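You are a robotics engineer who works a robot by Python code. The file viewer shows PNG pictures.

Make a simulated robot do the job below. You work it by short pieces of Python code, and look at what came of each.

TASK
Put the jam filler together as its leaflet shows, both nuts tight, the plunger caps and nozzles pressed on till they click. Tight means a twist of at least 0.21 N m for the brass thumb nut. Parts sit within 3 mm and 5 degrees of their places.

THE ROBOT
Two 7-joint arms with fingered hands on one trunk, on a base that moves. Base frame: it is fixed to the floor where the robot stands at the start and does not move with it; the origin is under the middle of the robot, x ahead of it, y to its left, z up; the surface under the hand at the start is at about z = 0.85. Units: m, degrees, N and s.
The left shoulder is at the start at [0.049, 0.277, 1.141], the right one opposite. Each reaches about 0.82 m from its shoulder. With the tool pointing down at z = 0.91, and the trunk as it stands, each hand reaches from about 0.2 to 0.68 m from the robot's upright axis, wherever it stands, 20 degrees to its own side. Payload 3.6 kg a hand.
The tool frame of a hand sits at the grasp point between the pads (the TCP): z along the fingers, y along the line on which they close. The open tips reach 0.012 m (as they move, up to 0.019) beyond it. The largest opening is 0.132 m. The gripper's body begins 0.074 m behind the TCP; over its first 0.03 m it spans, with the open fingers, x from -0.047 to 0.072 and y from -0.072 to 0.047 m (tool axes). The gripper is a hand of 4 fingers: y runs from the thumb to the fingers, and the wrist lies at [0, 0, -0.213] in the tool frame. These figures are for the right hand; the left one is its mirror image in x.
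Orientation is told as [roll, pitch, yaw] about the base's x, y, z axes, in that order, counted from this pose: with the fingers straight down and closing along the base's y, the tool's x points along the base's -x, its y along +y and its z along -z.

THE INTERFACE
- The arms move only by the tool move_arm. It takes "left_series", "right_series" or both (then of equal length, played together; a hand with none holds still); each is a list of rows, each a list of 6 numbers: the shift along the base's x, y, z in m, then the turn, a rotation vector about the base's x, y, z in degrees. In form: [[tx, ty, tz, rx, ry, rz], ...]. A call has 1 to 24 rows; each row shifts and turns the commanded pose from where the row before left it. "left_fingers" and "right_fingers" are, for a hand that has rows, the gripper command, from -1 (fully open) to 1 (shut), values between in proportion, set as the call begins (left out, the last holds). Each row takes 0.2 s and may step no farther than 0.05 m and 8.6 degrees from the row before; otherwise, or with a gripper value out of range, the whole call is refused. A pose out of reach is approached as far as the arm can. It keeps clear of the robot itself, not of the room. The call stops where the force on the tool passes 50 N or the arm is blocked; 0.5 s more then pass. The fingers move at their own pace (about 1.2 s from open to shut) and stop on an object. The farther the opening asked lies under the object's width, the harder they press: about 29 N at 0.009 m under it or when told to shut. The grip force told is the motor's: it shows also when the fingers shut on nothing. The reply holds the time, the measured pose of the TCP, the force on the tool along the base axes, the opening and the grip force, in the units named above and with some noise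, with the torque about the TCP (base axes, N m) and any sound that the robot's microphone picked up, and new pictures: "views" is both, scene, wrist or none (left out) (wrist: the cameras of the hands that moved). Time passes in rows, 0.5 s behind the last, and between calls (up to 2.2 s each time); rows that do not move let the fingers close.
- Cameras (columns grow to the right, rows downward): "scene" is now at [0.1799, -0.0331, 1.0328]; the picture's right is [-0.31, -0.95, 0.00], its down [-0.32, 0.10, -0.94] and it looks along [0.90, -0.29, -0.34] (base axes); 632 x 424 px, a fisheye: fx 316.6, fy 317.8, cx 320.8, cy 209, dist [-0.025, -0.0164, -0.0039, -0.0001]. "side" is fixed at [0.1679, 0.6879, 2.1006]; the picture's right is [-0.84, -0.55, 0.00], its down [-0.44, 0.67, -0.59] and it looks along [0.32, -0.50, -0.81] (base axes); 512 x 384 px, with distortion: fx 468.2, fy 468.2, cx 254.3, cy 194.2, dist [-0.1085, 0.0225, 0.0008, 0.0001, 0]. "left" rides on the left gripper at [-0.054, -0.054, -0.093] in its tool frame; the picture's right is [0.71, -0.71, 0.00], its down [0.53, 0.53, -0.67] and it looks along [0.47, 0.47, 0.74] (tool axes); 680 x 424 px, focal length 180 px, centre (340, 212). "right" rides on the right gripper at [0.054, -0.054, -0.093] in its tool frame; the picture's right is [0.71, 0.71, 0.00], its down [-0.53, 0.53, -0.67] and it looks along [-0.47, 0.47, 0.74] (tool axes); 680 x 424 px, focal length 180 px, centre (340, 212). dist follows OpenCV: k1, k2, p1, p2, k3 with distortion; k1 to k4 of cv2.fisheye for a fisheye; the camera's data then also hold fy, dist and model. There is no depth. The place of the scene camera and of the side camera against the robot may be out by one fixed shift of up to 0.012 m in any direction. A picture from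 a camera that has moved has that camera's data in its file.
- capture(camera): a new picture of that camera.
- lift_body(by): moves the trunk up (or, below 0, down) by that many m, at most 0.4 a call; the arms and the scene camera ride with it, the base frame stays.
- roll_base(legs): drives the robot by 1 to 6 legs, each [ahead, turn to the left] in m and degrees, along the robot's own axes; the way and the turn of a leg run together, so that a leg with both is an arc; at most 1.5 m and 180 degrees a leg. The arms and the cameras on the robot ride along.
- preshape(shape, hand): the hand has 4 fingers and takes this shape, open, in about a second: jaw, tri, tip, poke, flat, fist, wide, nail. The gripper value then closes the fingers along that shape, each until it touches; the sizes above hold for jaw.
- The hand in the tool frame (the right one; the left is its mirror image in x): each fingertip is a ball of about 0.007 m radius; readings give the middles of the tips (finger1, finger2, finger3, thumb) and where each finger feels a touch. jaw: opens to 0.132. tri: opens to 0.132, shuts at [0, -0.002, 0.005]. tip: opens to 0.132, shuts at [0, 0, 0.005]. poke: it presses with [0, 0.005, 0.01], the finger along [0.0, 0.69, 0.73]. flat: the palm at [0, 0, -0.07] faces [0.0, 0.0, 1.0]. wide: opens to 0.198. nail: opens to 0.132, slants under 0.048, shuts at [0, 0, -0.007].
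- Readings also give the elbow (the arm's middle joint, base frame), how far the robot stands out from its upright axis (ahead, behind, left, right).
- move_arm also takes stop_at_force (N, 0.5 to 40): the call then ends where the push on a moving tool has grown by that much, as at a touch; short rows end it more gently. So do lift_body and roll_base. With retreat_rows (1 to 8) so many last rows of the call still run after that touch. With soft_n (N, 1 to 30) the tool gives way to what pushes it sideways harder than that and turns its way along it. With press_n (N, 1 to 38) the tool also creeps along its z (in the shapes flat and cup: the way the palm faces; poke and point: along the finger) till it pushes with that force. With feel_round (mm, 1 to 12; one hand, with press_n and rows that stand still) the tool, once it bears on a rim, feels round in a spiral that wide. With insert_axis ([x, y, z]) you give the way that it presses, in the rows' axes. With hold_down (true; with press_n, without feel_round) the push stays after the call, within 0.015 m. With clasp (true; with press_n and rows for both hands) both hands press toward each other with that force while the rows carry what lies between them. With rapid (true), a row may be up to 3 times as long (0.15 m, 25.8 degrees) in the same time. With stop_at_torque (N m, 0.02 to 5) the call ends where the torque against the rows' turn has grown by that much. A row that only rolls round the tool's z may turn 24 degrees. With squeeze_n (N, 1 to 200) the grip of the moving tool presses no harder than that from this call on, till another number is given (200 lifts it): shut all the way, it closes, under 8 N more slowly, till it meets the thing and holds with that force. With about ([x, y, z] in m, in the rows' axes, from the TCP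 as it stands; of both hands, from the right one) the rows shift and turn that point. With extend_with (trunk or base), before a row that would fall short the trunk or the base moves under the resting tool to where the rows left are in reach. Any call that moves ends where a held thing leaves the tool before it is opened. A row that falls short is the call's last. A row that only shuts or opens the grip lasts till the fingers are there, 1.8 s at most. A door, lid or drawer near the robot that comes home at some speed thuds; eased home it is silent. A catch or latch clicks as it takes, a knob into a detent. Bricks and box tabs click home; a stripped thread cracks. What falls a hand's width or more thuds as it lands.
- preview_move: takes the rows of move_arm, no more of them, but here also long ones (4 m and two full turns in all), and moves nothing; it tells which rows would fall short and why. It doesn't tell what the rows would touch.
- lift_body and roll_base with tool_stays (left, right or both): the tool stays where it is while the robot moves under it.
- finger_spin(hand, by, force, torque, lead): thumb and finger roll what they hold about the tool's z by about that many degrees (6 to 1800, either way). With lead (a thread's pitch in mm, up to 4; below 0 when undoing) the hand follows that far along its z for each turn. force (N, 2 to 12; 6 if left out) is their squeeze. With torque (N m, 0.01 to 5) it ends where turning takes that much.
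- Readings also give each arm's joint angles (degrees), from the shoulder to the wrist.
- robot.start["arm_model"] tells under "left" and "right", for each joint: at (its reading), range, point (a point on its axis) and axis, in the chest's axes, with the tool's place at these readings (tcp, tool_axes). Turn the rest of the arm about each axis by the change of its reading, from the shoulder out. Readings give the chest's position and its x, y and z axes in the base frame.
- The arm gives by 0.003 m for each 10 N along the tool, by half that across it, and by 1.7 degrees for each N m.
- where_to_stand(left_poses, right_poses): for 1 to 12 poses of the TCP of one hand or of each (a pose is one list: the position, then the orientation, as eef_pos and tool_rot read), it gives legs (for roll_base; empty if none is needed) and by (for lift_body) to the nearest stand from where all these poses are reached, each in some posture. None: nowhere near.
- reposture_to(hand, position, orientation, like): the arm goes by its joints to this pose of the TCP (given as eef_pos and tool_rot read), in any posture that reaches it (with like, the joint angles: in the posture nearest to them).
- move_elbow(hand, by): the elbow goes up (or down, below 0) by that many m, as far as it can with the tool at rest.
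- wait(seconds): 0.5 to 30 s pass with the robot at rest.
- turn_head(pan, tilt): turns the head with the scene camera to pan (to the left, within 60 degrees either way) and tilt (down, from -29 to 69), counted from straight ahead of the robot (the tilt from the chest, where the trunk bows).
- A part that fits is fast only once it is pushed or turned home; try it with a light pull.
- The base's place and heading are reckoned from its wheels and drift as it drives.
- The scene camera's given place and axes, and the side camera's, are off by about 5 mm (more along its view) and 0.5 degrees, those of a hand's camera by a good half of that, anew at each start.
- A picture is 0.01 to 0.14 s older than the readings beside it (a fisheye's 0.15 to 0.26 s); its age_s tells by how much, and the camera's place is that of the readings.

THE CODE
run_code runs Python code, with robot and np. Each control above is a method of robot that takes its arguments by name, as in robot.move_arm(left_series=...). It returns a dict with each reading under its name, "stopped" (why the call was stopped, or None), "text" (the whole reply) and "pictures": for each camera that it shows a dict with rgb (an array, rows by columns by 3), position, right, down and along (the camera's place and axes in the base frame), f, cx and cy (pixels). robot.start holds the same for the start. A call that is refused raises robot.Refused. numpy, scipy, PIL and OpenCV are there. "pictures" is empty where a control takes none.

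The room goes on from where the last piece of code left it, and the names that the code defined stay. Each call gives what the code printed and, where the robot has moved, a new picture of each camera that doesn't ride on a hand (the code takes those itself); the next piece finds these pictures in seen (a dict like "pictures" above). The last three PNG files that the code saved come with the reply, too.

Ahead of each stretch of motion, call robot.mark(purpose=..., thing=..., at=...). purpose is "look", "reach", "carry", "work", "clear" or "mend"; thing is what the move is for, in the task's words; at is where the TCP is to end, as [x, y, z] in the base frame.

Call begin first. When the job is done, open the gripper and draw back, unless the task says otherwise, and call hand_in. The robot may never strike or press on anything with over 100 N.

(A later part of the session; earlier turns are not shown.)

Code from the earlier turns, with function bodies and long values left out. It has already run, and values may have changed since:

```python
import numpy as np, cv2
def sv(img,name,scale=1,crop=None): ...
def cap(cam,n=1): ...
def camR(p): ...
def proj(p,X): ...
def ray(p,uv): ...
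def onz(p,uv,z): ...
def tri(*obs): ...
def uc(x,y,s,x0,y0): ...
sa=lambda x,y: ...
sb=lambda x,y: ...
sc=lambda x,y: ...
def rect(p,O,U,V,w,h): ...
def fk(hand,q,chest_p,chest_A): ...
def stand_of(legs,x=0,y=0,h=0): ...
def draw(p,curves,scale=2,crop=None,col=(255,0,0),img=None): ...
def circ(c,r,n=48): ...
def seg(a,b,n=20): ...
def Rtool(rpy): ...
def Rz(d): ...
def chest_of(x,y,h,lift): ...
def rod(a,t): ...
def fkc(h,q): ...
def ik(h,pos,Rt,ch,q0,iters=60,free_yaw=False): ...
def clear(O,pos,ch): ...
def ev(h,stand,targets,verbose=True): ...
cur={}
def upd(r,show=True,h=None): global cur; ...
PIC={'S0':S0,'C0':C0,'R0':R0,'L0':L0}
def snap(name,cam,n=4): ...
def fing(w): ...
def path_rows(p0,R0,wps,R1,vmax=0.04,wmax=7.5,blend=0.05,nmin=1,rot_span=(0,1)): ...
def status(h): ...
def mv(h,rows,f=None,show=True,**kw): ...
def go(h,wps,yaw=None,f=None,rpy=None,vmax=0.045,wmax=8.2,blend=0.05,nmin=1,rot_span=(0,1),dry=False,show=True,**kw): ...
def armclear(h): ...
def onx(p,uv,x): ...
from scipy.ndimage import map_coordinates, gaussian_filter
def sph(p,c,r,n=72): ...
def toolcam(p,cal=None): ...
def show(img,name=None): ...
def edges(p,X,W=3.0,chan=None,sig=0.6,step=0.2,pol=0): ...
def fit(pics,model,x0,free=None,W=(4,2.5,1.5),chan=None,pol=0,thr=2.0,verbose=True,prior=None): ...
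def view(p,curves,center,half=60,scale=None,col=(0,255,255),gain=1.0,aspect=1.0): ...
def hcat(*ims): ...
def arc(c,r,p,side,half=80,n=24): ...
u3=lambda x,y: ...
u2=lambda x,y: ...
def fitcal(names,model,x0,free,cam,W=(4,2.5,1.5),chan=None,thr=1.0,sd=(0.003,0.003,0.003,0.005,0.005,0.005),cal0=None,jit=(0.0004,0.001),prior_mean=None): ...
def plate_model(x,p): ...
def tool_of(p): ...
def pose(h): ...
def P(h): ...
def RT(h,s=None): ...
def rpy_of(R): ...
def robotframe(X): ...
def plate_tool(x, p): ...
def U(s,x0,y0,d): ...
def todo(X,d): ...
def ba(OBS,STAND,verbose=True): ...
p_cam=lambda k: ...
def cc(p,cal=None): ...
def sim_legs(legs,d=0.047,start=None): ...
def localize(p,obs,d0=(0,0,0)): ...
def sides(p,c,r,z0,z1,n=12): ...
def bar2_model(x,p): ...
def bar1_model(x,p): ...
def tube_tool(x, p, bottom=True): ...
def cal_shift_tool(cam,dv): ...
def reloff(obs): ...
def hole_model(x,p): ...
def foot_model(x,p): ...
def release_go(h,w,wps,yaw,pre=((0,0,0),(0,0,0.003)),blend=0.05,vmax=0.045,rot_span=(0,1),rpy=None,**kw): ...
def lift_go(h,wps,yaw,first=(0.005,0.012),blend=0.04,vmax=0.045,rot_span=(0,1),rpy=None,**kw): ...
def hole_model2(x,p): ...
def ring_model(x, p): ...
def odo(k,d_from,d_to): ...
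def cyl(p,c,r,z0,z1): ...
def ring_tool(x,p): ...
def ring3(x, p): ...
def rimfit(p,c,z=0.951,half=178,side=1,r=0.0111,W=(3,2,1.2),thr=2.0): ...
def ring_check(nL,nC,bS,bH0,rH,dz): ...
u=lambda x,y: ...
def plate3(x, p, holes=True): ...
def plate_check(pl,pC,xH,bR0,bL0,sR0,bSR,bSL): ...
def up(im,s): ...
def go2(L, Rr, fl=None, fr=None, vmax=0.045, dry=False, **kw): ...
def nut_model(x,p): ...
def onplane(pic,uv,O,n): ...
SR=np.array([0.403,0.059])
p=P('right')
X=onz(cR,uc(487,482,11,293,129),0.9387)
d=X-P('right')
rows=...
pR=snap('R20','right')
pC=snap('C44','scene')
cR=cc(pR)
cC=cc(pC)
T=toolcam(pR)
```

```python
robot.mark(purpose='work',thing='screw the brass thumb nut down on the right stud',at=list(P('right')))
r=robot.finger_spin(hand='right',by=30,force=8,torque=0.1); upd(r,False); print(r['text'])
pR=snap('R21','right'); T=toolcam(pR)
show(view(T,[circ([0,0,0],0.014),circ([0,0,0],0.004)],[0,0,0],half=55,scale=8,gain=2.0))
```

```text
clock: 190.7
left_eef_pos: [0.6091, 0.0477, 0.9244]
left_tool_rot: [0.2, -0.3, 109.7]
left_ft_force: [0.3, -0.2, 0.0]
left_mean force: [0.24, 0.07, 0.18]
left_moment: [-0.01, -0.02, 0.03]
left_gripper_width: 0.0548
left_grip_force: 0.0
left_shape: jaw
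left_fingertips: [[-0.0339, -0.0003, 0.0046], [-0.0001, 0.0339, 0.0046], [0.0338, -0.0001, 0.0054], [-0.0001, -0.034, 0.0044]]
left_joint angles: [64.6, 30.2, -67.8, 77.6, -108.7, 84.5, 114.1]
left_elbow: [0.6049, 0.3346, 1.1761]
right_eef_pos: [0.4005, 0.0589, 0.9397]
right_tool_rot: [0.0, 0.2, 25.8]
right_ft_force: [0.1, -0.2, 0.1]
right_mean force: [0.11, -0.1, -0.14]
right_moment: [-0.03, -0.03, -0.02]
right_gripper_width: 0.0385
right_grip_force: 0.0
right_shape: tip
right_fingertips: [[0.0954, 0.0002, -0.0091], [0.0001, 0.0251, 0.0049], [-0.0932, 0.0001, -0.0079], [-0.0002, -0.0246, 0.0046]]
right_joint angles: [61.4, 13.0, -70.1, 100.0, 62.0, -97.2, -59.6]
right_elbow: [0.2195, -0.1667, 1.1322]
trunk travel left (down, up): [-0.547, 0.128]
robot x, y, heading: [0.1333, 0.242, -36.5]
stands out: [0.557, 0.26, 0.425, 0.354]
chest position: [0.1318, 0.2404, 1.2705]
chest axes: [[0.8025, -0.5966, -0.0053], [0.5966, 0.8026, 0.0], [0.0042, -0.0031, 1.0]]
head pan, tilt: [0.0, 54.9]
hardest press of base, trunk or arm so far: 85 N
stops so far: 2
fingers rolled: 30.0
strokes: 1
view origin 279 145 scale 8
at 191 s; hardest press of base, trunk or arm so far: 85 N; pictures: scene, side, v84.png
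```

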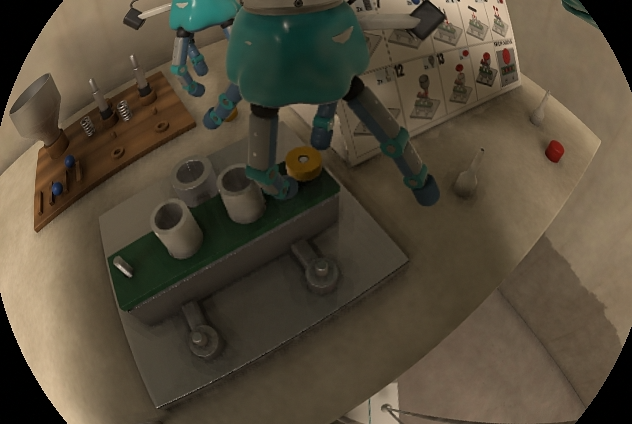

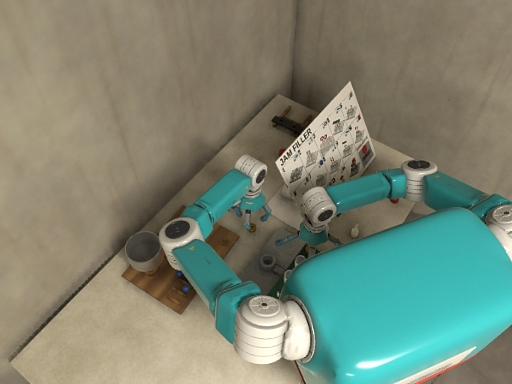

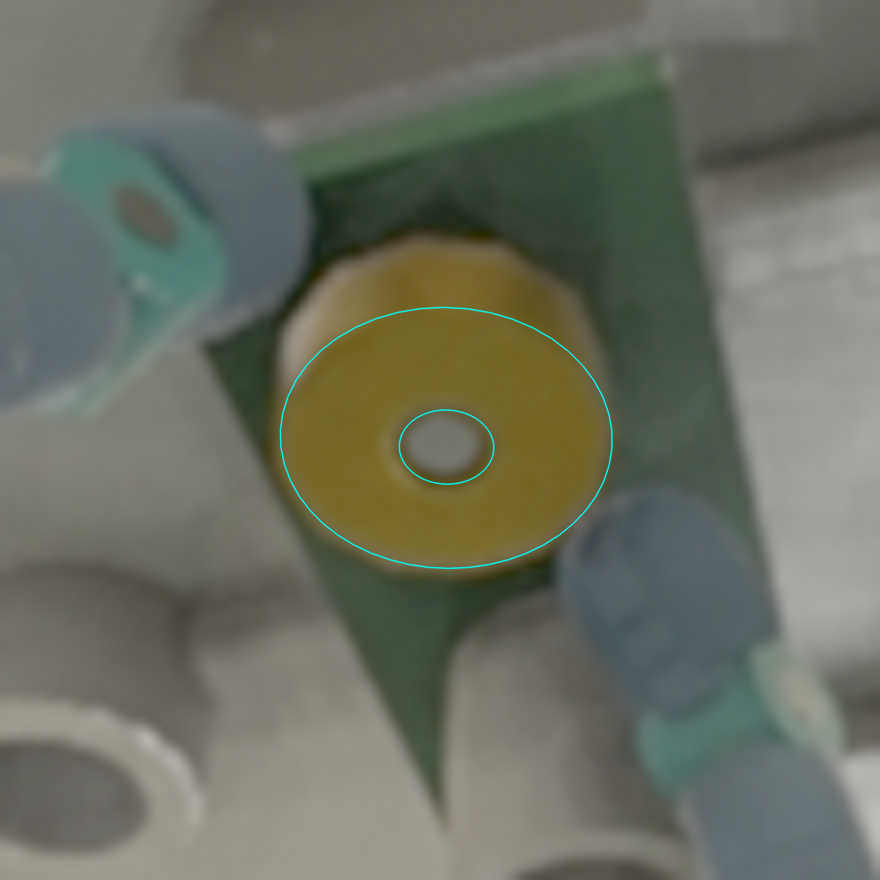

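```python
SR=np.array([0.4012,0.0592])
robot.mark(purpose='reach',thing='top face of the brass thumb nut on the right stud',at=[*SR,0.953])
mv('right',[[0,0,0.012,0,0,4],[0,0,0.016,0,0,8.4],[0,0,0.008,0,0,8.4],[0,0,0,0,0,8.4]],show=False)
upd(robot.preshape(shape='jaw',hand='right'),False)
p=P('right'); y=rpy_of(RT('right'))[2]; print(p,y)
dy=136-y
rows=[[0,0,0,0,0,(dy-16)/3]]*3+[[(SR[0]-p[0])/2,(SR[1]-p[1])/2,-0.002,0,0,8]]*2+[[0,0,(0.958-p[2]+0.004)/2,0,0,0]]*2
print(rows)
mv('right',rows,f=fing(0.010))
pR=snap('R22','right'); pC=snap('C45','scene'); cR=cc(pR); cC=cc(pC); T=toolcam(pR)
print(P('right'))
zt=P('right')[2]-0.9395
show(hcat(view(T,[circ([0,0,zt],0.014),circ([0,0,zt],0.004)],[0,0,0.005],half=55,scale=8,gain=2.0),view(cC,[],[SR[0],SR[1],0.958],half=70,scale=6,gain=2.0)))
```

```text
[0.4035 0.0589 0.9759] 54.869951721611436
[[0, 0, 0, 0, 0, np.float64(21.710016092796184)], [0, 0, 0, 0, 0, np.float64(21.710016092796184)], [0, 0, 0, 0, 0, np.float64(21.710016092796184)], [np.float64(-0.0011255519868736685), np.float64(0.0001502250188400514), -0.002, 0, 0, 8], [np.float64(-0.0011255519868736685), np.float64(0.0001502250188400514), -0.002, 0, 0, 8], [0, 0, np.float64(-0.006954580491838726), 0, 0, 0], [0, 0, np.float64(-0.006954580491838726), 0, 0, 0]]
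t=194.9 stopped=None right pos=[0.3991, 0.0597, 0.9582] rot=[0.2, -0.1, 136.2] F=[-0.6, 0.0, 0.4] M=[-0.02, -0.01, -0.01] w=0.0239 grip=0.0 elbow=[0.2409, -0.181, 1.1975] q=[74.0, 16.9, -79.3, 102.2, 73.3, -86.7, -163.7]
    right_fingertips: [[0.0156, 0.0002, 0.0061], [-0.0003, 0.0161, 0.0062], [-0.0156, 0.0, 0.0059], [0.0008, -0.0246, 0.0071]]
    right joints allow a turn about the tool's z of: [350.0, -10.0]
    hardest press of base, trunk or arm so far: 85 N
    stops so far: 2
[0.3991 0.0585 0.9572]
view origin 279 141 scale 8
view origin 233 72 scale 6
at 195 s; hardest press of base, trunk or arm so far: 85 N; pictures: scene, side, v85.png
```

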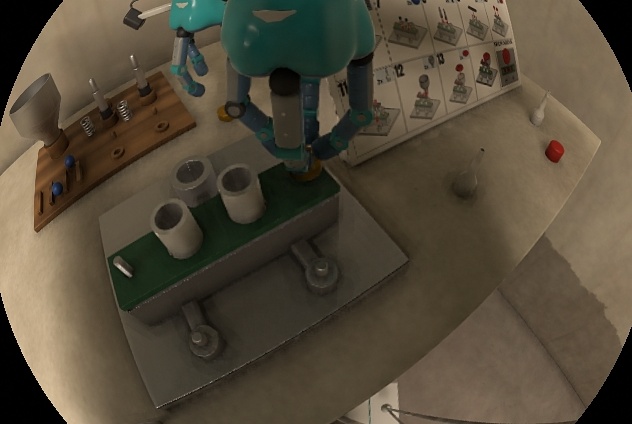

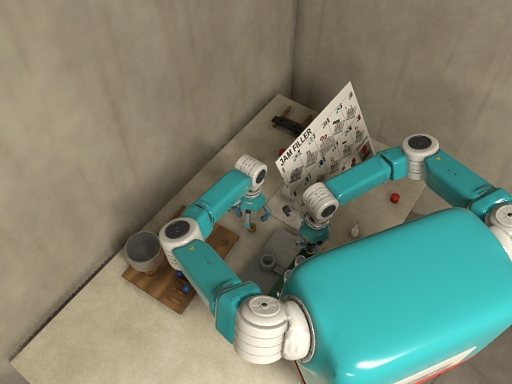

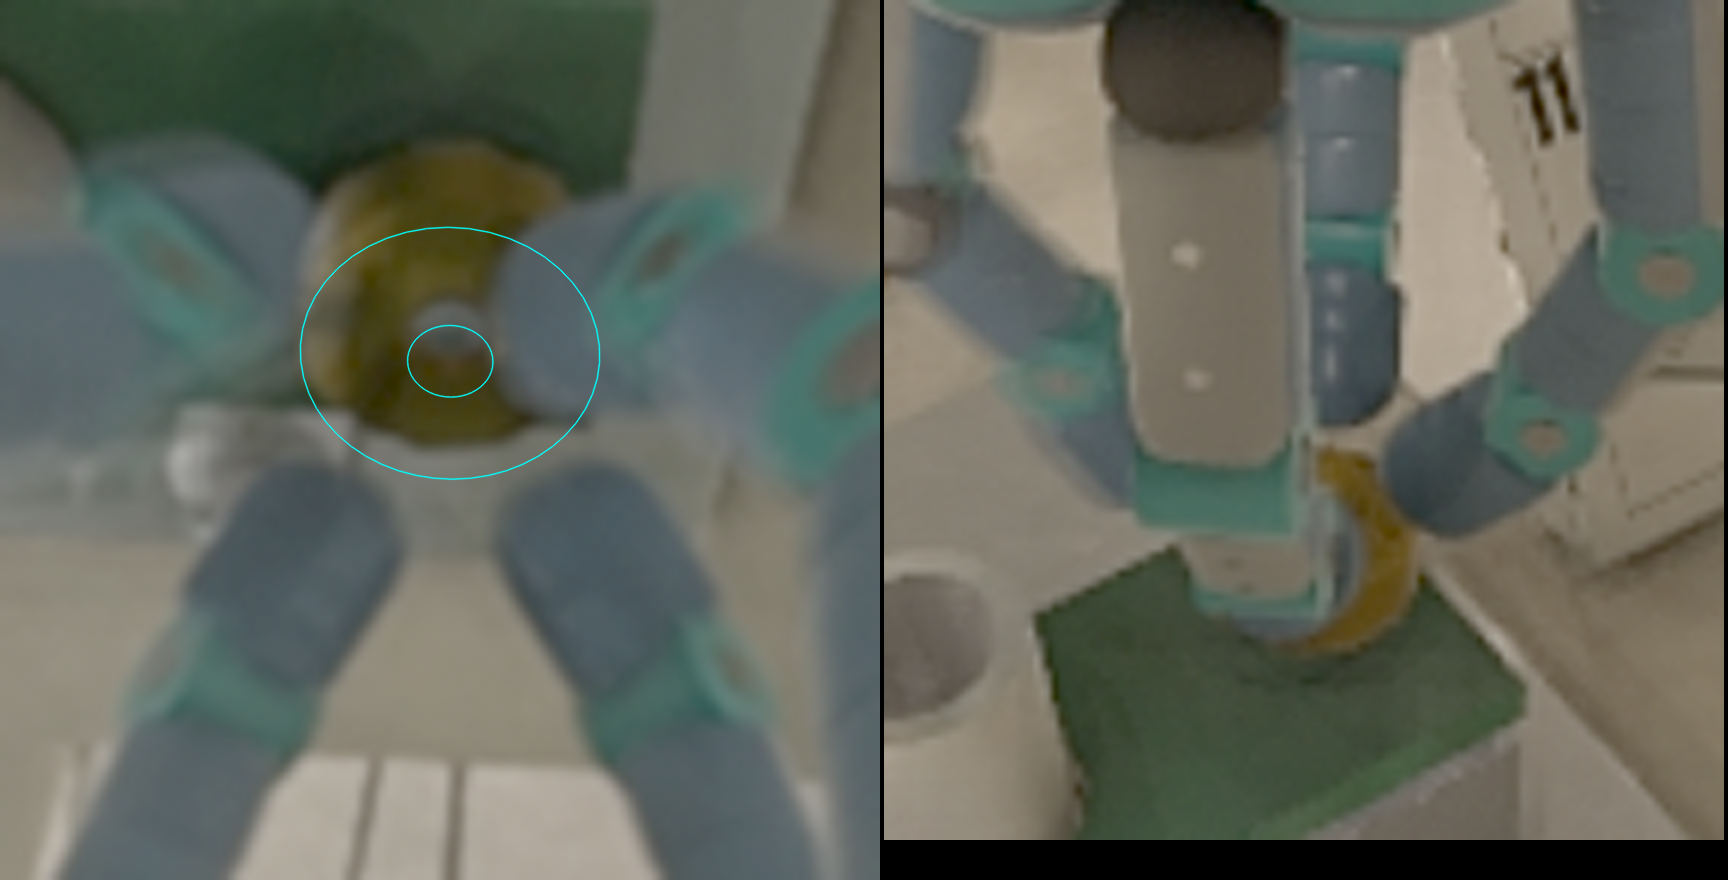

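```python
pR=snap('R23','right'); pC=snap('C46','scene'); cR=cc(pR); cC=cc(pC); T=toolcam(pR)
print(P('right')); print({k:v for k,v in pR['state'].items() if 'right' in k} if isinstance(pR['state'],dict) else type(pR['state']))
zt=0.9577-0.9395
show(hcat(view(T,[circ([0,0,zt],0.014),circ([0,0,zt],0.004)],[0,0,0.005],half=55,scale=8,gain=2.0),view(cC,[],[SR[0],SR[1],0.958],half=70,scale=6,gain=2.0)))
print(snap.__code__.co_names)
```

```text
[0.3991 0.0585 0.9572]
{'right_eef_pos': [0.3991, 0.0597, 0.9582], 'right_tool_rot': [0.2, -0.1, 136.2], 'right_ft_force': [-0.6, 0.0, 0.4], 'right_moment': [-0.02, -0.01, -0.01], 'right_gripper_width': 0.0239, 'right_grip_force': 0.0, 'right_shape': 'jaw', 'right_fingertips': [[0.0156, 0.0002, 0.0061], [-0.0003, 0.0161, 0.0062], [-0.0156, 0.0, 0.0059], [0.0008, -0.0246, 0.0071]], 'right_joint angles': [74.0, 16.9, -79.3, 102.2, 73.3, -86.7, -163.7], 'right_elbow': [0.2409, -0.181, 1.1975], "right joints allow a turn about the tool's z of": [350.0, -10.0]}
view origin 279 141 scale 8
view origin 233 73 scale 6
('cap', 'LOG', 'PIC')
at 195 s; hardest press of base, trunk or arm so far: 85 N; pictures: v86.png
```

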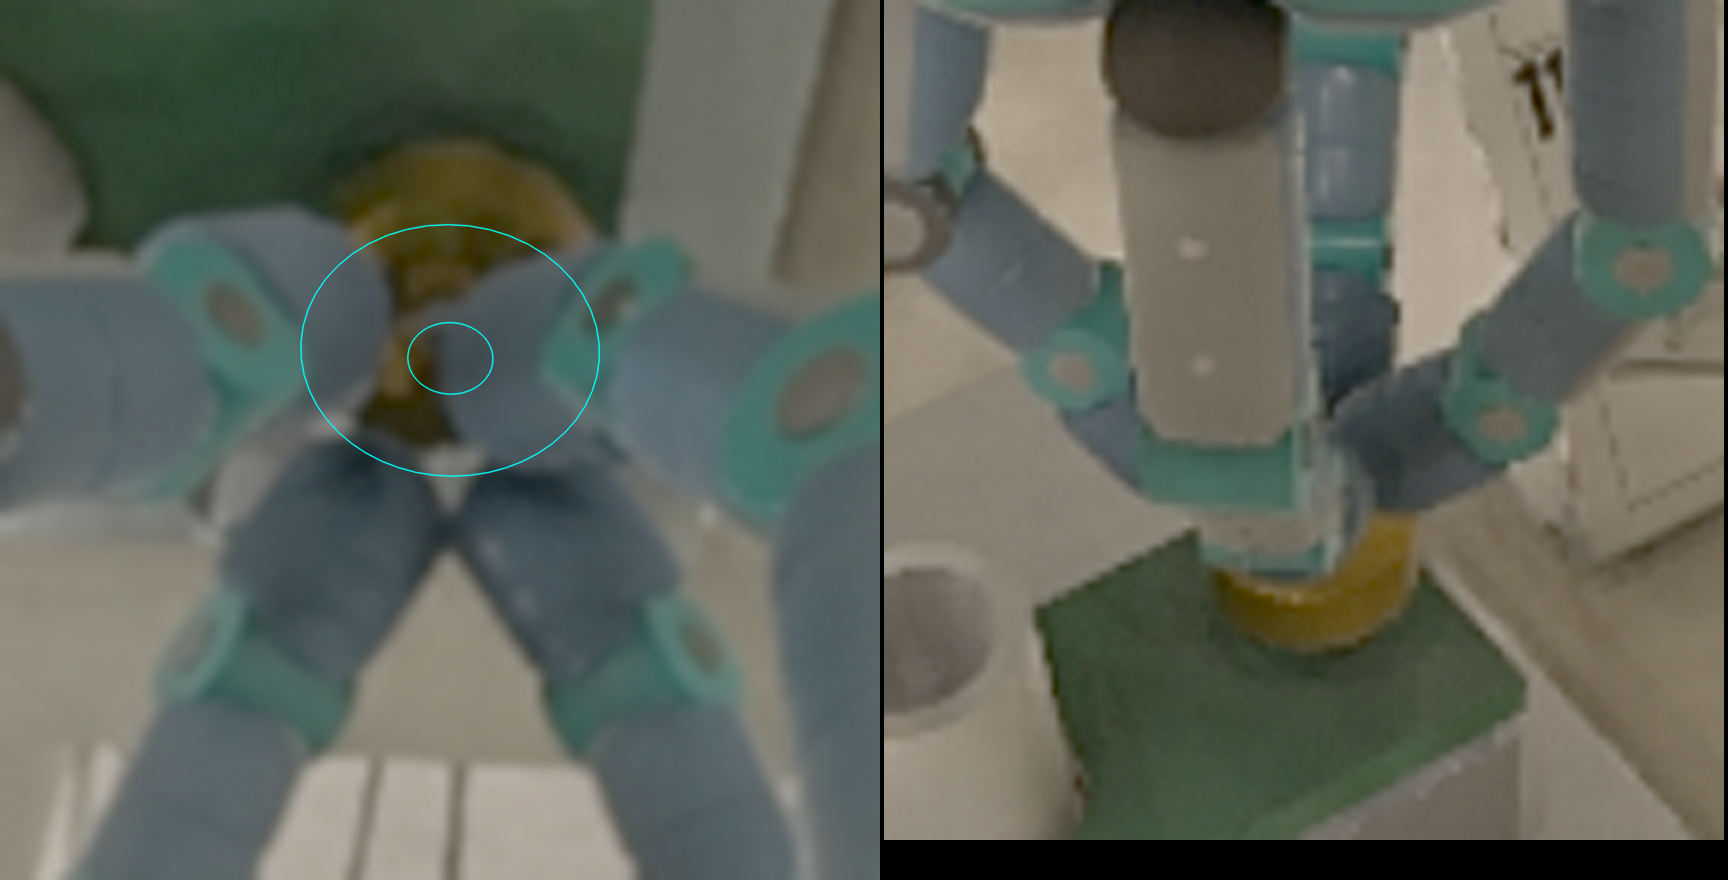

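```python
robot.mark(purpose='work',thing='screw the brass thumb nut down on the right stud',at=[*SR,0.949])
mv('right',[[0.003,0,-0.002,0,0,0],[0,0,-0.003,0,0,0],[0,0,-0.003,0,0,0],[0,0,-0.003,0,0,0]],stop_at_force=3)
print(P('right'))
pR=snap('R24','right'); pC=snap('C47','scene'); cR=cc(pR); cC=cc(pC); T=toolcam(pR)
zt=P('right')[2]-0.9395
show(hcat(view(T,[circ([0,0,zt],0.014),circ([0,0,zt],0.004)],[0,0,0.005],half=55,scale=8,gain=2.0),view(cC,[],[SR[0],SR[1],0.958],half=70,scale=6,gain=2.0)))
print(robot.preview_move(right_series=[[0,0,0,0,0,-23.5]]*14)['text'])
```

```text
t=196.9 stopped=stopped in row 4 (right hand): the force on the tool changed by as much as was asked; the commanded pose now lies on the row's line, as far along as the tool got right pos=[0.4026, 0.0592, 0.9529] rot=[0.1, -0.1, 136.1] F=[0.6, 0.3, 3.3] M=[0.0, -0.02, 0.02] w=0.0106 grip=0.0 elbow=[0.2417, -0.18, 1.1907] q=[73.6, 16.3, -79.8, 100.8, 72.7, -86.0, -164.4]
    right_fingertips: [[0.0113, 0.0002, 0.0058], [0.0002, 0.0118, 0.0054], [-0.0121, -0.0002, 0.005], [-0.0003, -0.0117, 0.0051]]
    right_touch: [-, [0.0015, 0.0113, 0.0133], -, [-0.0009, -0.0128, 0.0133]]
    right joints allow a turn about the tool's z of: [350.0, -10.0]
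    hardest press of base, trunk or arm so far: 85 N
    stops so far: 2
    stopped in row 4 (right hand): the force on the tool changed by as much as was asked; the commanded pose now lies on the row's line, as far along as the tool got
[0.4028 0.0597 0.9503]
view origin 279 141 scale 8
view origin 233 72 scale 6
every row is in reach
right fingertips at the last pose, as now bent (base frame): [[0.414, 0.056, 0.946], [0.399, 0.047, 0.946], [0.39, 0.062, 0.946], [0.405, 0.071, 0.946]]
at 197 s; hardest press of base, trunk or arm so far: 85 N; pictures: scene, side, v87.png
```

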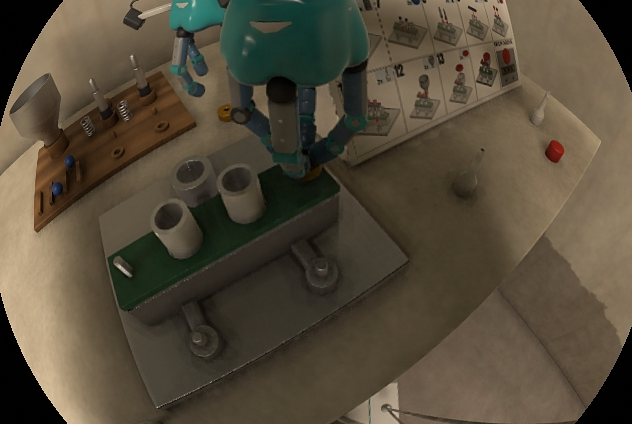

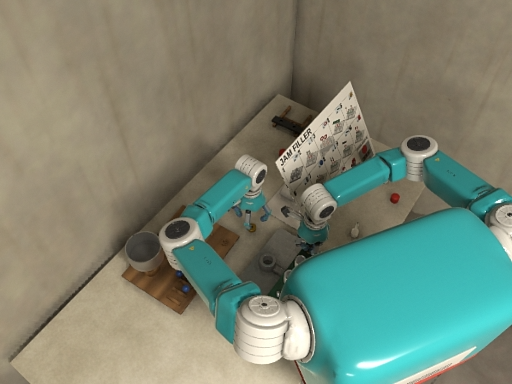

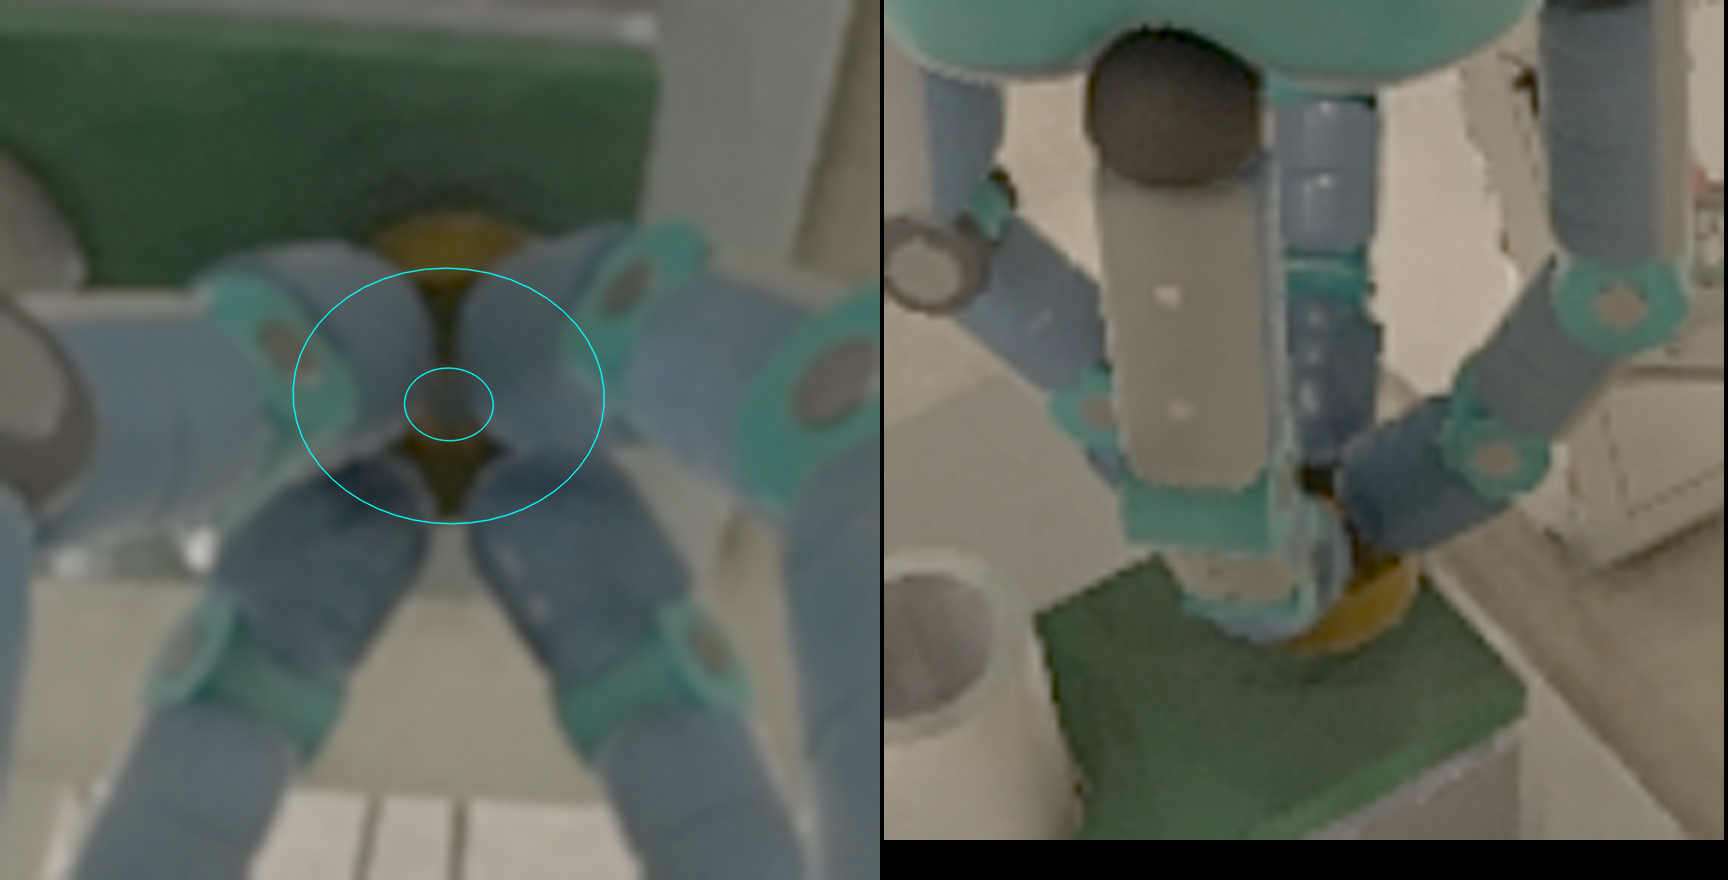

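```python
mv('right',[[0,0,0,0,0,-12]]+[[0,0,0,0,0,-23.5]]*13+[[0,0,0,0,0,-12]],press_n=8,stop_at_torque=0.2)
print(P('right'),rpy_of(RT('right')))
pR=snap('R25','right'); pC=snap('C48','scene'); cR=cc(pR); cC=cc(pC); T=toolcam(pR)
zt=0.0133
show(hcat(view(T,[circ([0,0,zt],0.014),circ([0,0,zt],0.004)],[0,0,0.005],half=55,scale=8,gain=2.0),view(cC,[],[SR[0],SR[1],0.958],half=70,scale=6,gain=2.0)))
```

```text
t=200.8 stopped=None right pos=[0.4026, 0.0588, 0.9525] rot=[-0.1, 0.3, 166.7] F=[0.4, -2.0, 6.7] M=[-0.06, -0.02, 0.01] w=0.0103 grip=0.0 elbow=[0.187, -0.1024, 1.0558] q=[44.1, 2.2, -51.8, 100.2, 40.7, -116.6, 145.0]
    right_fingertips: [[0.0113, 0.0002, 0.0058], [-0.0001, 0.0126, 0.0064], [-0.0111, 0.0001, 0.0053], [0.0009, -0.0127, 0.006]]
    right_touch: [-, [-0.0012, 0.0107, 0.0129], -, [-0.003, -0.014, 0.0124]]
    right joints allow a turn about the tool's z of: [20.0, -340.0]
    hardest press of base, trunk or arm so far: 85 N
    stops so far: 2
[0.4034 0.0583 0.9503] [ -0.1809   0.2999 166.6495]
view origin 279 141 scale 8
view origin 233 72 scale 6
at 201 s; hardest press of base, trunk or arm so far: 85 N; pictures: scene, side, v88.png
```

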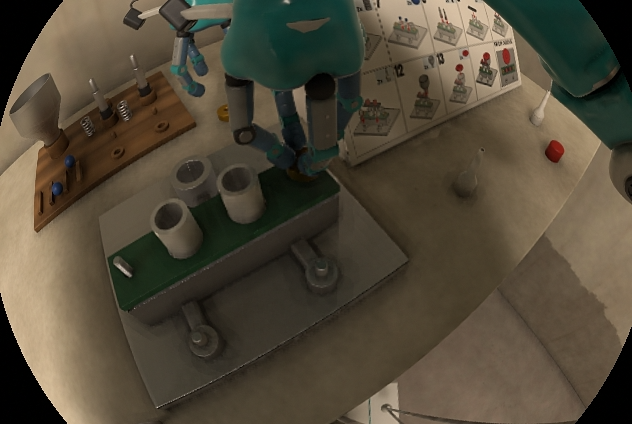

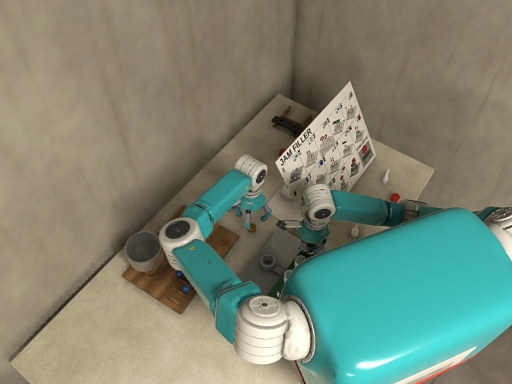

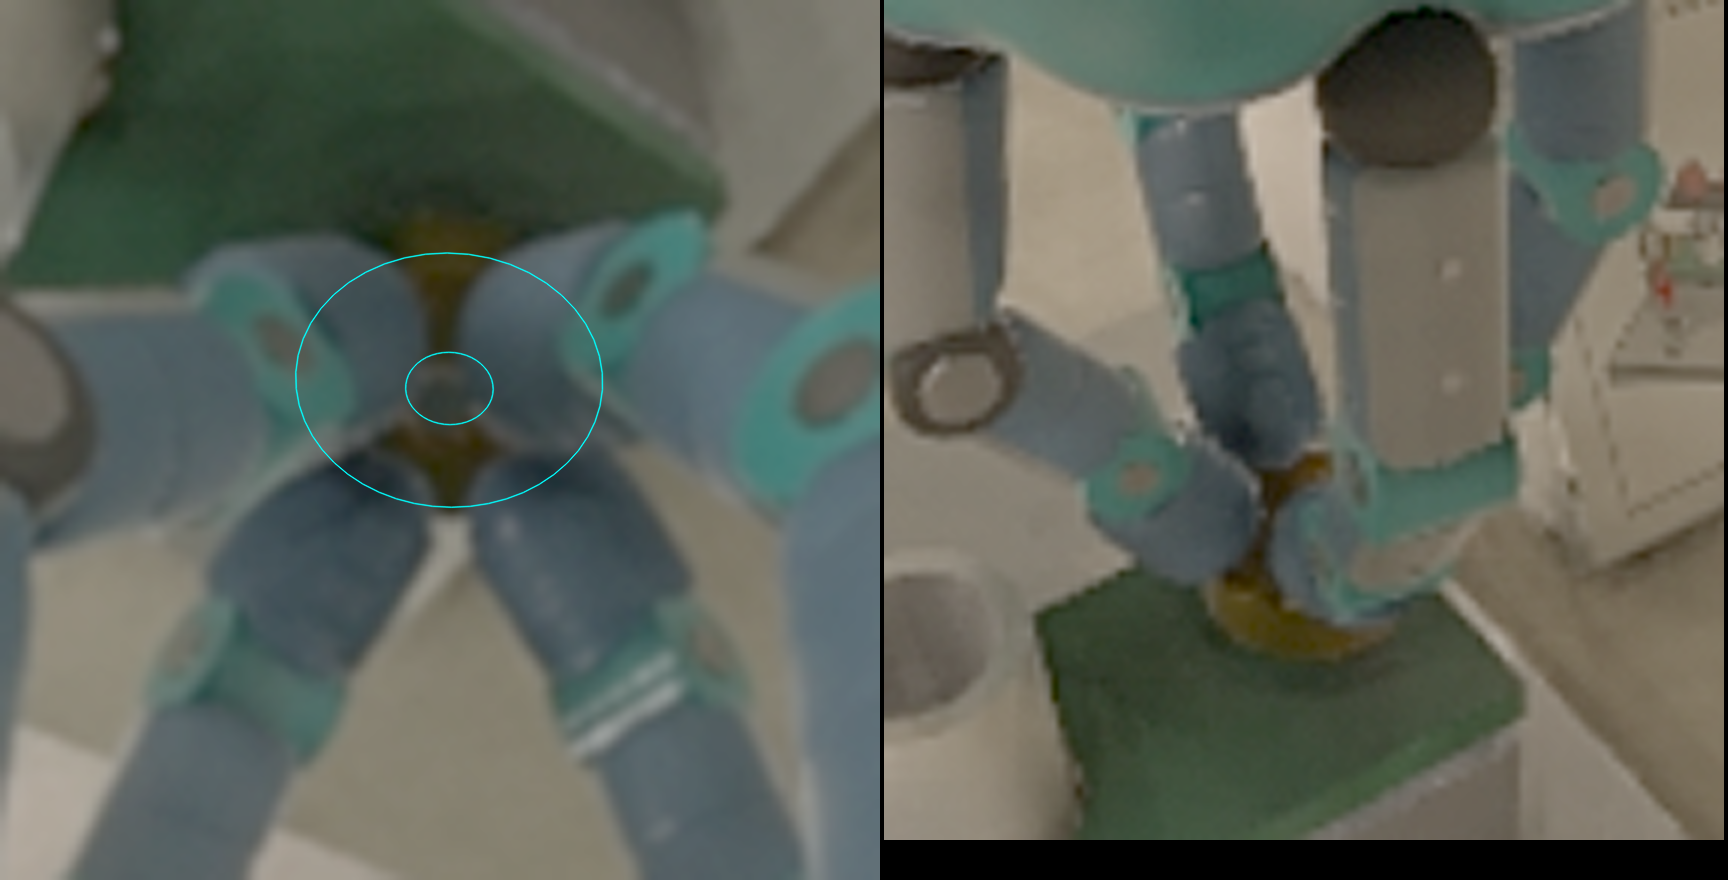

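```python
YEL=lambda im: (im[...,0].astype(float)-im[...,2])
def yelprof(name,c=(0.4035,0.0591)):
    p=cc(PIC[name]); im=PIC[name]['rgb'].astype(float)
    ch=gaussian_filter(im[...,0]-0.5*im[...,2]-0.35*im[...,1],0.5)
    d=np.array(p['position'])[:2]-np.array(c); a0=np.arctan2(d[1],d[0]); out=[]
    zs=np.arange(0.912,0.94,0.0002)
    for da in np.radians([-10,0,10,20,30]):
        X=np.c_[np.full(len(zs),c[0]+0.0138*np.cos(a0+da)),np.full(len(zs),c[1]+0.0138*np.sin(a0+da)),zs]
        uv=proj(p,X); v=map_coordinates(ch,[uv[:,1],uv[:,0]],order=1); g=np.gradient(gaussian_filter(v,3))
        out.append(zs[np.argmax(g)])
    return np.round(out,4)
for n in ['C46','C47','C48']: print(n,yelprof(n))
show(hcat(*[view(cc(PIC[n]),[],[SR[0],SR[1],0.93],half=28,scale=11,gain=2.5) for n in ['C46','C47','C48']]))
```

```text
C46 [0.9384 0.9302 0.9302 0.93   0.9298]
C47 [0.9298 0.9302 0.93   0.93   0.9302]
C48 [0.929  0.9288 0.9288 0.9288 0.9386]
view origin 277 141 scale 11
view origin 277 140 scale 11
view origin 277 140 scale 11
at 201 s; hardest press of base, trunk or arm so far: 85 N; pictures: v89.png
```

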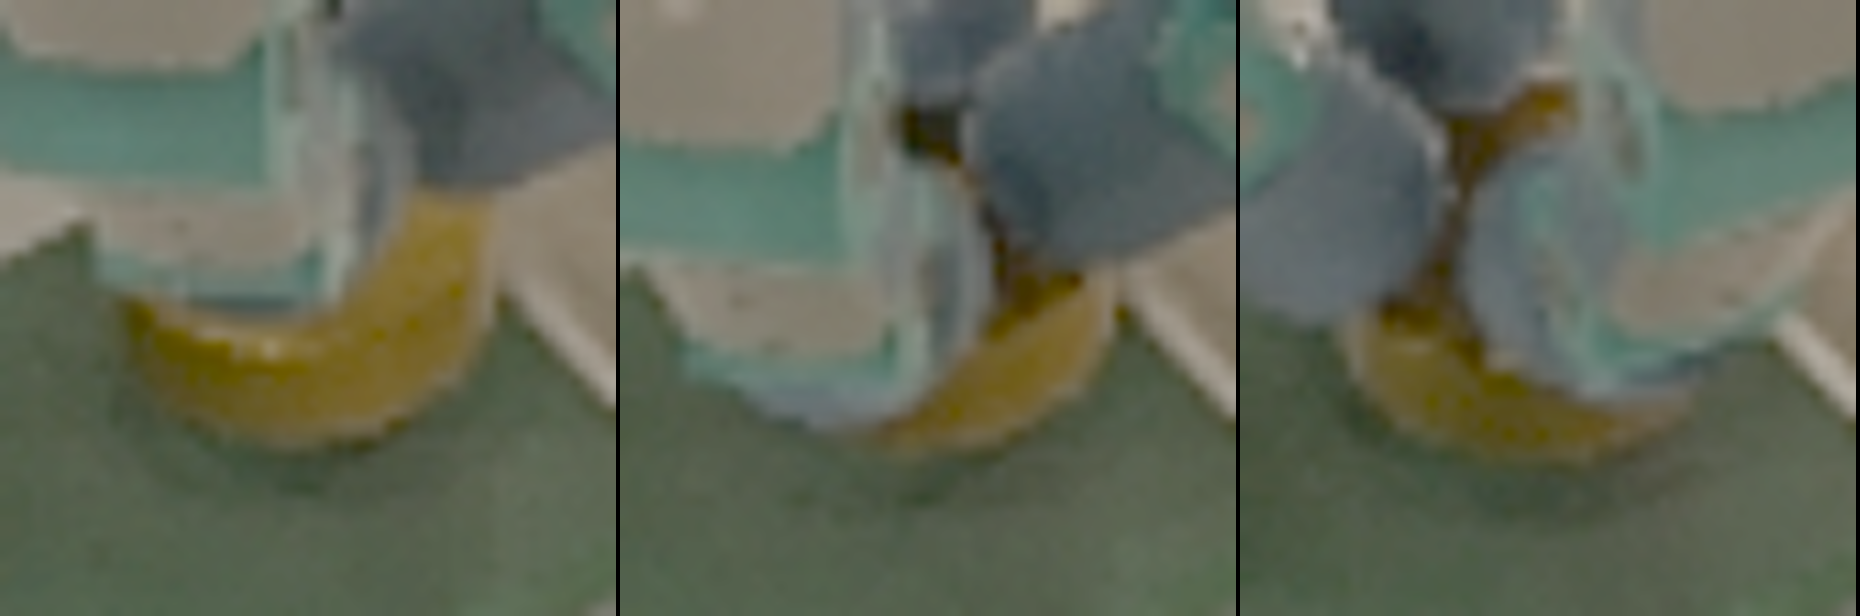

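```python
def rollrows(a,first=12):
    # pure roll rows about base z, total a degrees, soft start and end
    s=np.sign(a); a=abs(a); mid=a-2*first; n=int(np.ceil(mid/23.7))
    return [[0,0,0,0,0,s*first]]+[[0,0,0,0,0,s*mid/n]]*n+[[0,0,0,0,0,s*first]]
def back(h,a,up=0.006,down=0.004,dxy=(0,0)):
    n=int(np.ceil((a-14)/23.7))
    rows=[[0,0,up,0,0,0],[0,0,0,0,0,8]]+[[0,0,0,0,0,(a-14)/n]]*n+[[dxy[0],dxy[1],-down/2,0,0,6],[0,0,-down/2,0,0,0]]
    return mv(h,rows,show=False)
nS=[48]
def look_nut(c):
    nS[0]+=1; n='C%d'%nS[0]; snap(n,'scene'); return n,yelprof(n,c)
def brief(h):
    print('t',cur['clock'],'stop',cur.get('stopped'),'pos',cur[h+'_eef_pos'],'rot',cur[h+'_tool_rot'],'F',cur[h+'_ft_force'],'M',cur[h+'_moment'],'w',cur[h+'_gripper_width'],'elbow',cur[h+'_elbow'],'q7',cur[h+'_joint angles'][6],'touch',cur.get(h+'_touch'), cur.get('sound'))
back('right',331); brief('right')
mv('right',rollrows(-340),press_n=8,stop_at_torque=0.2,show=False); brief('right'); print(look_nut((0.4035,0.0591)))
print([k for k in cur.keys()])
```

```text
t 204.8 stop None pos [0.4016, 0.0591, 0.9514] rot [-0.1, -0.2, 137.6] F [0.8, 0.7, 3.0] M [0.03, -0.02, -0.03] w 0.0094 elbow [0.2599, -0.1774, 1.2534] q7 -162.9 touch [None, None, None, [0.0011, -0.0127, 0.0135]] None
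t 208.8 stop None pos [0.4033, 0.0595, 0.9497] rot [-0.1, -0.1, 157.8] F [0.0, -0.6, 7.2] M [-0.02, 0.01, 0.07] w 0.0095 elbow [0.1989, -0.1272, 1.0756] q7 159.1 touch [[0.012, 0.0006, 0.0126], [-0.0003, 0.0113, 0.0124], [-0.0115, -0.0002, 0.013], None] None
('C49', array([0.9388, 0.938 , 0.937 , 0.9364, 0.936 ]))
['stopped', 'text', 'clock', 'left_eef_pos', 'left_tool_rot', 'left_ft_force', 'left_moment', 'left_gripper_width', 'left_grip_force', 'left_shape', 'left_fingertips', 'left_joint angles', 'left_elbow', 'right_eef_pos', 'right_tool_rot', 'right_ft_force', 'right_moment', 'right_gripper_width', 'right_grip_force', 'right_shape', 'right_fingertips', 'right_touch', 'right_joint angles', 'right_elbow', "right joints allow a turn about the tool's z of", 'trunk travel left (down, up)', 'robot x, y, heading', 'stands out', 'chest position', 'chest axes', 'head pan, tilt', 'hardest press of base, trunk or arm so far', 'stops so far', 'pictures']
at 209 s; hardest press of base, trunk or arm so far: 85 N; pictures: scene, side
```

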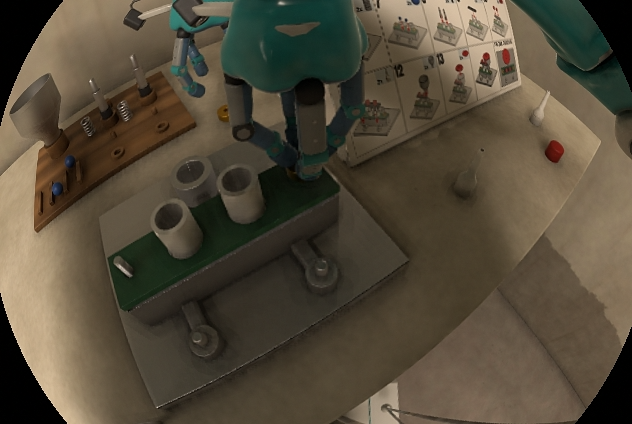

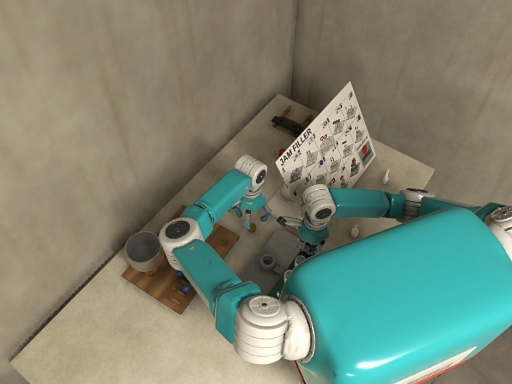

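```python
def yelprof(name,c=(0.4035,0.0591),das=(-60,-50,-40,-30,-20,-10,0,10,20,30,40,50),zmax=0.934):
    p=cc(PIC[name]); im=PIC[name]['rgb'].astype(float)
    ch=gaussian_filter(im[...,0]-0.5*im[...,2]-0.35*im[...,1],0.5)
    d=np.array(p['position'])[:2]-np.array(c); a0=np.arctan2(d[1],d[0]); out=[]
    zs=np.arange(0.912,zmax,0.0002)
    for da in np.radians(das):
        X=np.c_[np.full(len(zs),c[0]+0.0138*np.cos(a0+da)),np.full(len(zs),c[1]+0.0138*np.sin(a0+da)),zs]
        uv=proj(p,X); v=map_coordinates(ch,[uv[:,1],uv[:,0]],order=1); g=np.gradient(gaussian_filter(v,3))
        out.append(zs[np.argmax(g)] if g.max()>0.35 else np.nan)
    return np.round(out,4)
for n in ['C46','C47','C48','C49']: print(n,yelprof(n))
show(hcat(*[view(cc(PIC[n]),[],[SR[0],SR[1],0.93],half=28,scale=11,gain=2.5) for n in ['C46','C48','C49']]))
```

```text
C46 [   nan    nan 0.93   0.9302 0.9304 0.9302 0.9302 0.9302 0.93   0.9298 0.9306 0.9298]
C47 [0.9332    nan    nan    nan 0.9294 0.9298 0.9302 0.93   0.93   0.9302 0.9306 0.9296]
C48 [0.9294 0.9284 0.9294 0.9296 0.9286 0.929  0.9288 0.9288 0.9288 0.9284 0.9276    nan]
C49 [0.9274 0.9282 0.9296    nan    nan    nan    nan    nan    nan    nan 0.9334 0.9332]
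view origin 277 141 scale 11
view origin 277 140 scale 11
view origin 277 141 scale 11
at 209 s; hardest press of base, trunk or arm so far: 85 N; pictures: v90.png
```

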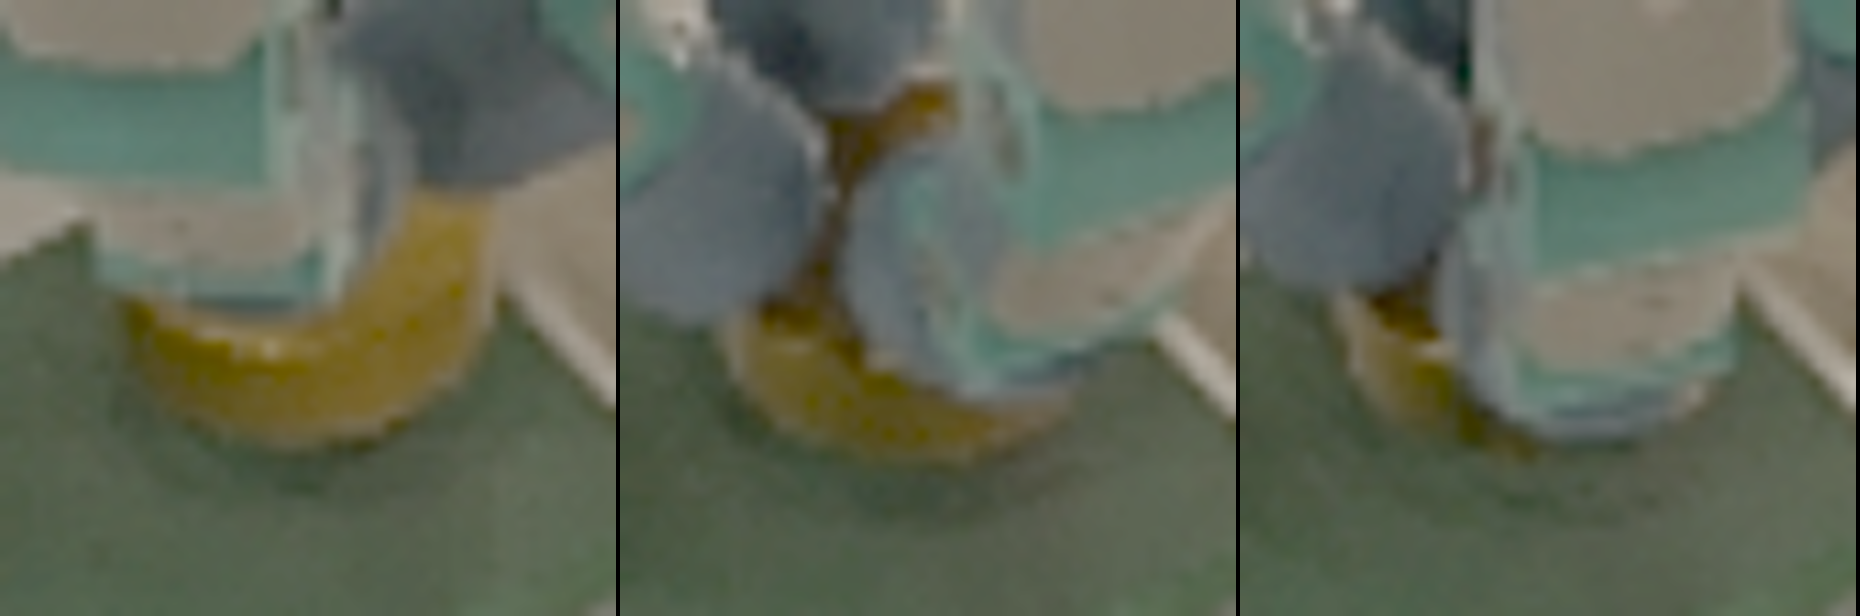

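```python
hs=[0.9278]
for i in range(3):
    back('right',343 if i==0 else 333,up=0.007); brief('right')
    if cur['stopped']: break
    mv('right',rollrows(-333),press_n=8,stop_at_torque=0.2,show=False); brief('right')
    n,v=look_nut((0.4035,0.0591)); hs.append(np.nanmedian(v[2:9])); print(n,v,hs)
    if cur['stopped'] or hs[-2]-hs[-1]<0.0005: break
show(hcat(*[view(cc(PIC['C%d'%k]),[],[SR[0],SR[1],0.93],half=28,scale=8,gain=2.5) for k in [48]+list(range(50,nS[0]+1))]))
```

```text
t 212.7 stop None pos [0.4037, 0.0595, 0.9496] rot [-0.1, -0.4, 140.8] F [0.2, -0.4, 0.5] M [-0.05, -0.02, -0.01] w 0.0101 elbow [0.262, -0.1727, 1.2562] q7 -166.0 touch [[0.0113, 0.0006, 0.0129], None, None, None] None
t 216.7 stop None pos [0.4022, 0.0614, 0.95] rot [-0.2, 0.1, 167.8] F [-1.2, -0.1, 9.0] M [-0.02, 0.1, 0.02] w 0.0093 elbow [0.2025, -0.1407, 1.0863] q7 152.2 touch [[0.0124, -0.0001, 0.0128], [0.0006, 0.0124, 0.0132], [-0.0113, 0.0002, 0.0136], None] None
C50 [   nan    nan    nan    nan 0.9276 0.927  0.9264    nan    nan    nan 0.9332 0.9326] [0.9278, np.float64(0.927)]
t 220.7 stop None pos [0.4024, 0.0614, 0.9497] rot [0.1, -0.1, 140.6] F [-1.2, 0.0, 2.4] M [-0.01, 0.0, 0.02] w 0.0105 elbow [0.2581, -0.1761, 1.254] q7 -165.7 touch [None, [0.0002, 0.0115, 0.0135], None, [0.0023, -0.0133, 0.0129]] None
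t 224.7 stop None pos [0.4028, 0.059, 0.9463] rot [-0.2, 0.2, 167.7] F [-0.4, -1.3, 6.9] M [-0.07, 0.02, -0.01] w 0.0113 elbow [0.2015, -0.1345, 1.0855] q7 151.7 touch [[0.0121, 0.0007, 0.0129], [-0.0009, 0.0107, 0.0126], [-0.0099, 0.0006, 0.0127], None] None
C51 [   nan    nan    nan 0.9266 0.9264 0.9268 0.9258    nan    nan    nan 0.933  0.9322] [0.9278, np.float64(0.927), np.float64(0.9265)]
t 228.6 stop None pos [0.4023, 0.059, 0.9466] rot [0.2, 0.1, 140.7] F [0.0, -0.5, 1.0] M [0.02, -0.01, -0.01] w 0.0106 elbow [0.26, -0.1765, 1.2511] q7 -165.7 touch [None, None, [-0.0113, -0.001, 0.0127], None] None
t 232.6 stop None pos [0.403, 0.0585, 0.946] rot [-0.1, 0.1, 167.8] F [-1.9, -1.4, 8.2] M [-0.09, 0.01, 0.01] w 0.0093 elbow [0.2026, -0.1303, 1.0818] q7 150.5 touch [[0.0116, 0.002, 0.014], [0.0, 0.0121, 0.0135], [-0.0124, 0.0004, 0.0122], None] None
C52 [   nan 0.933  0.9332 0.933  0.9332 0.9252    nan    nan    nan 0.9332 0.9328 0.9312] [0.9278, np.float64(0.927), np.float64(0.9265), np.float64(0.9331)]
view origin 277 140 scale 8
view origin 277 140 scale 8
view origin 277 139 scale 8
view origin 277 138 scale 8
at 233 s; hardest press of base, trunk or arm so far: 85 N; pictures: scene, side, v91.png
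```

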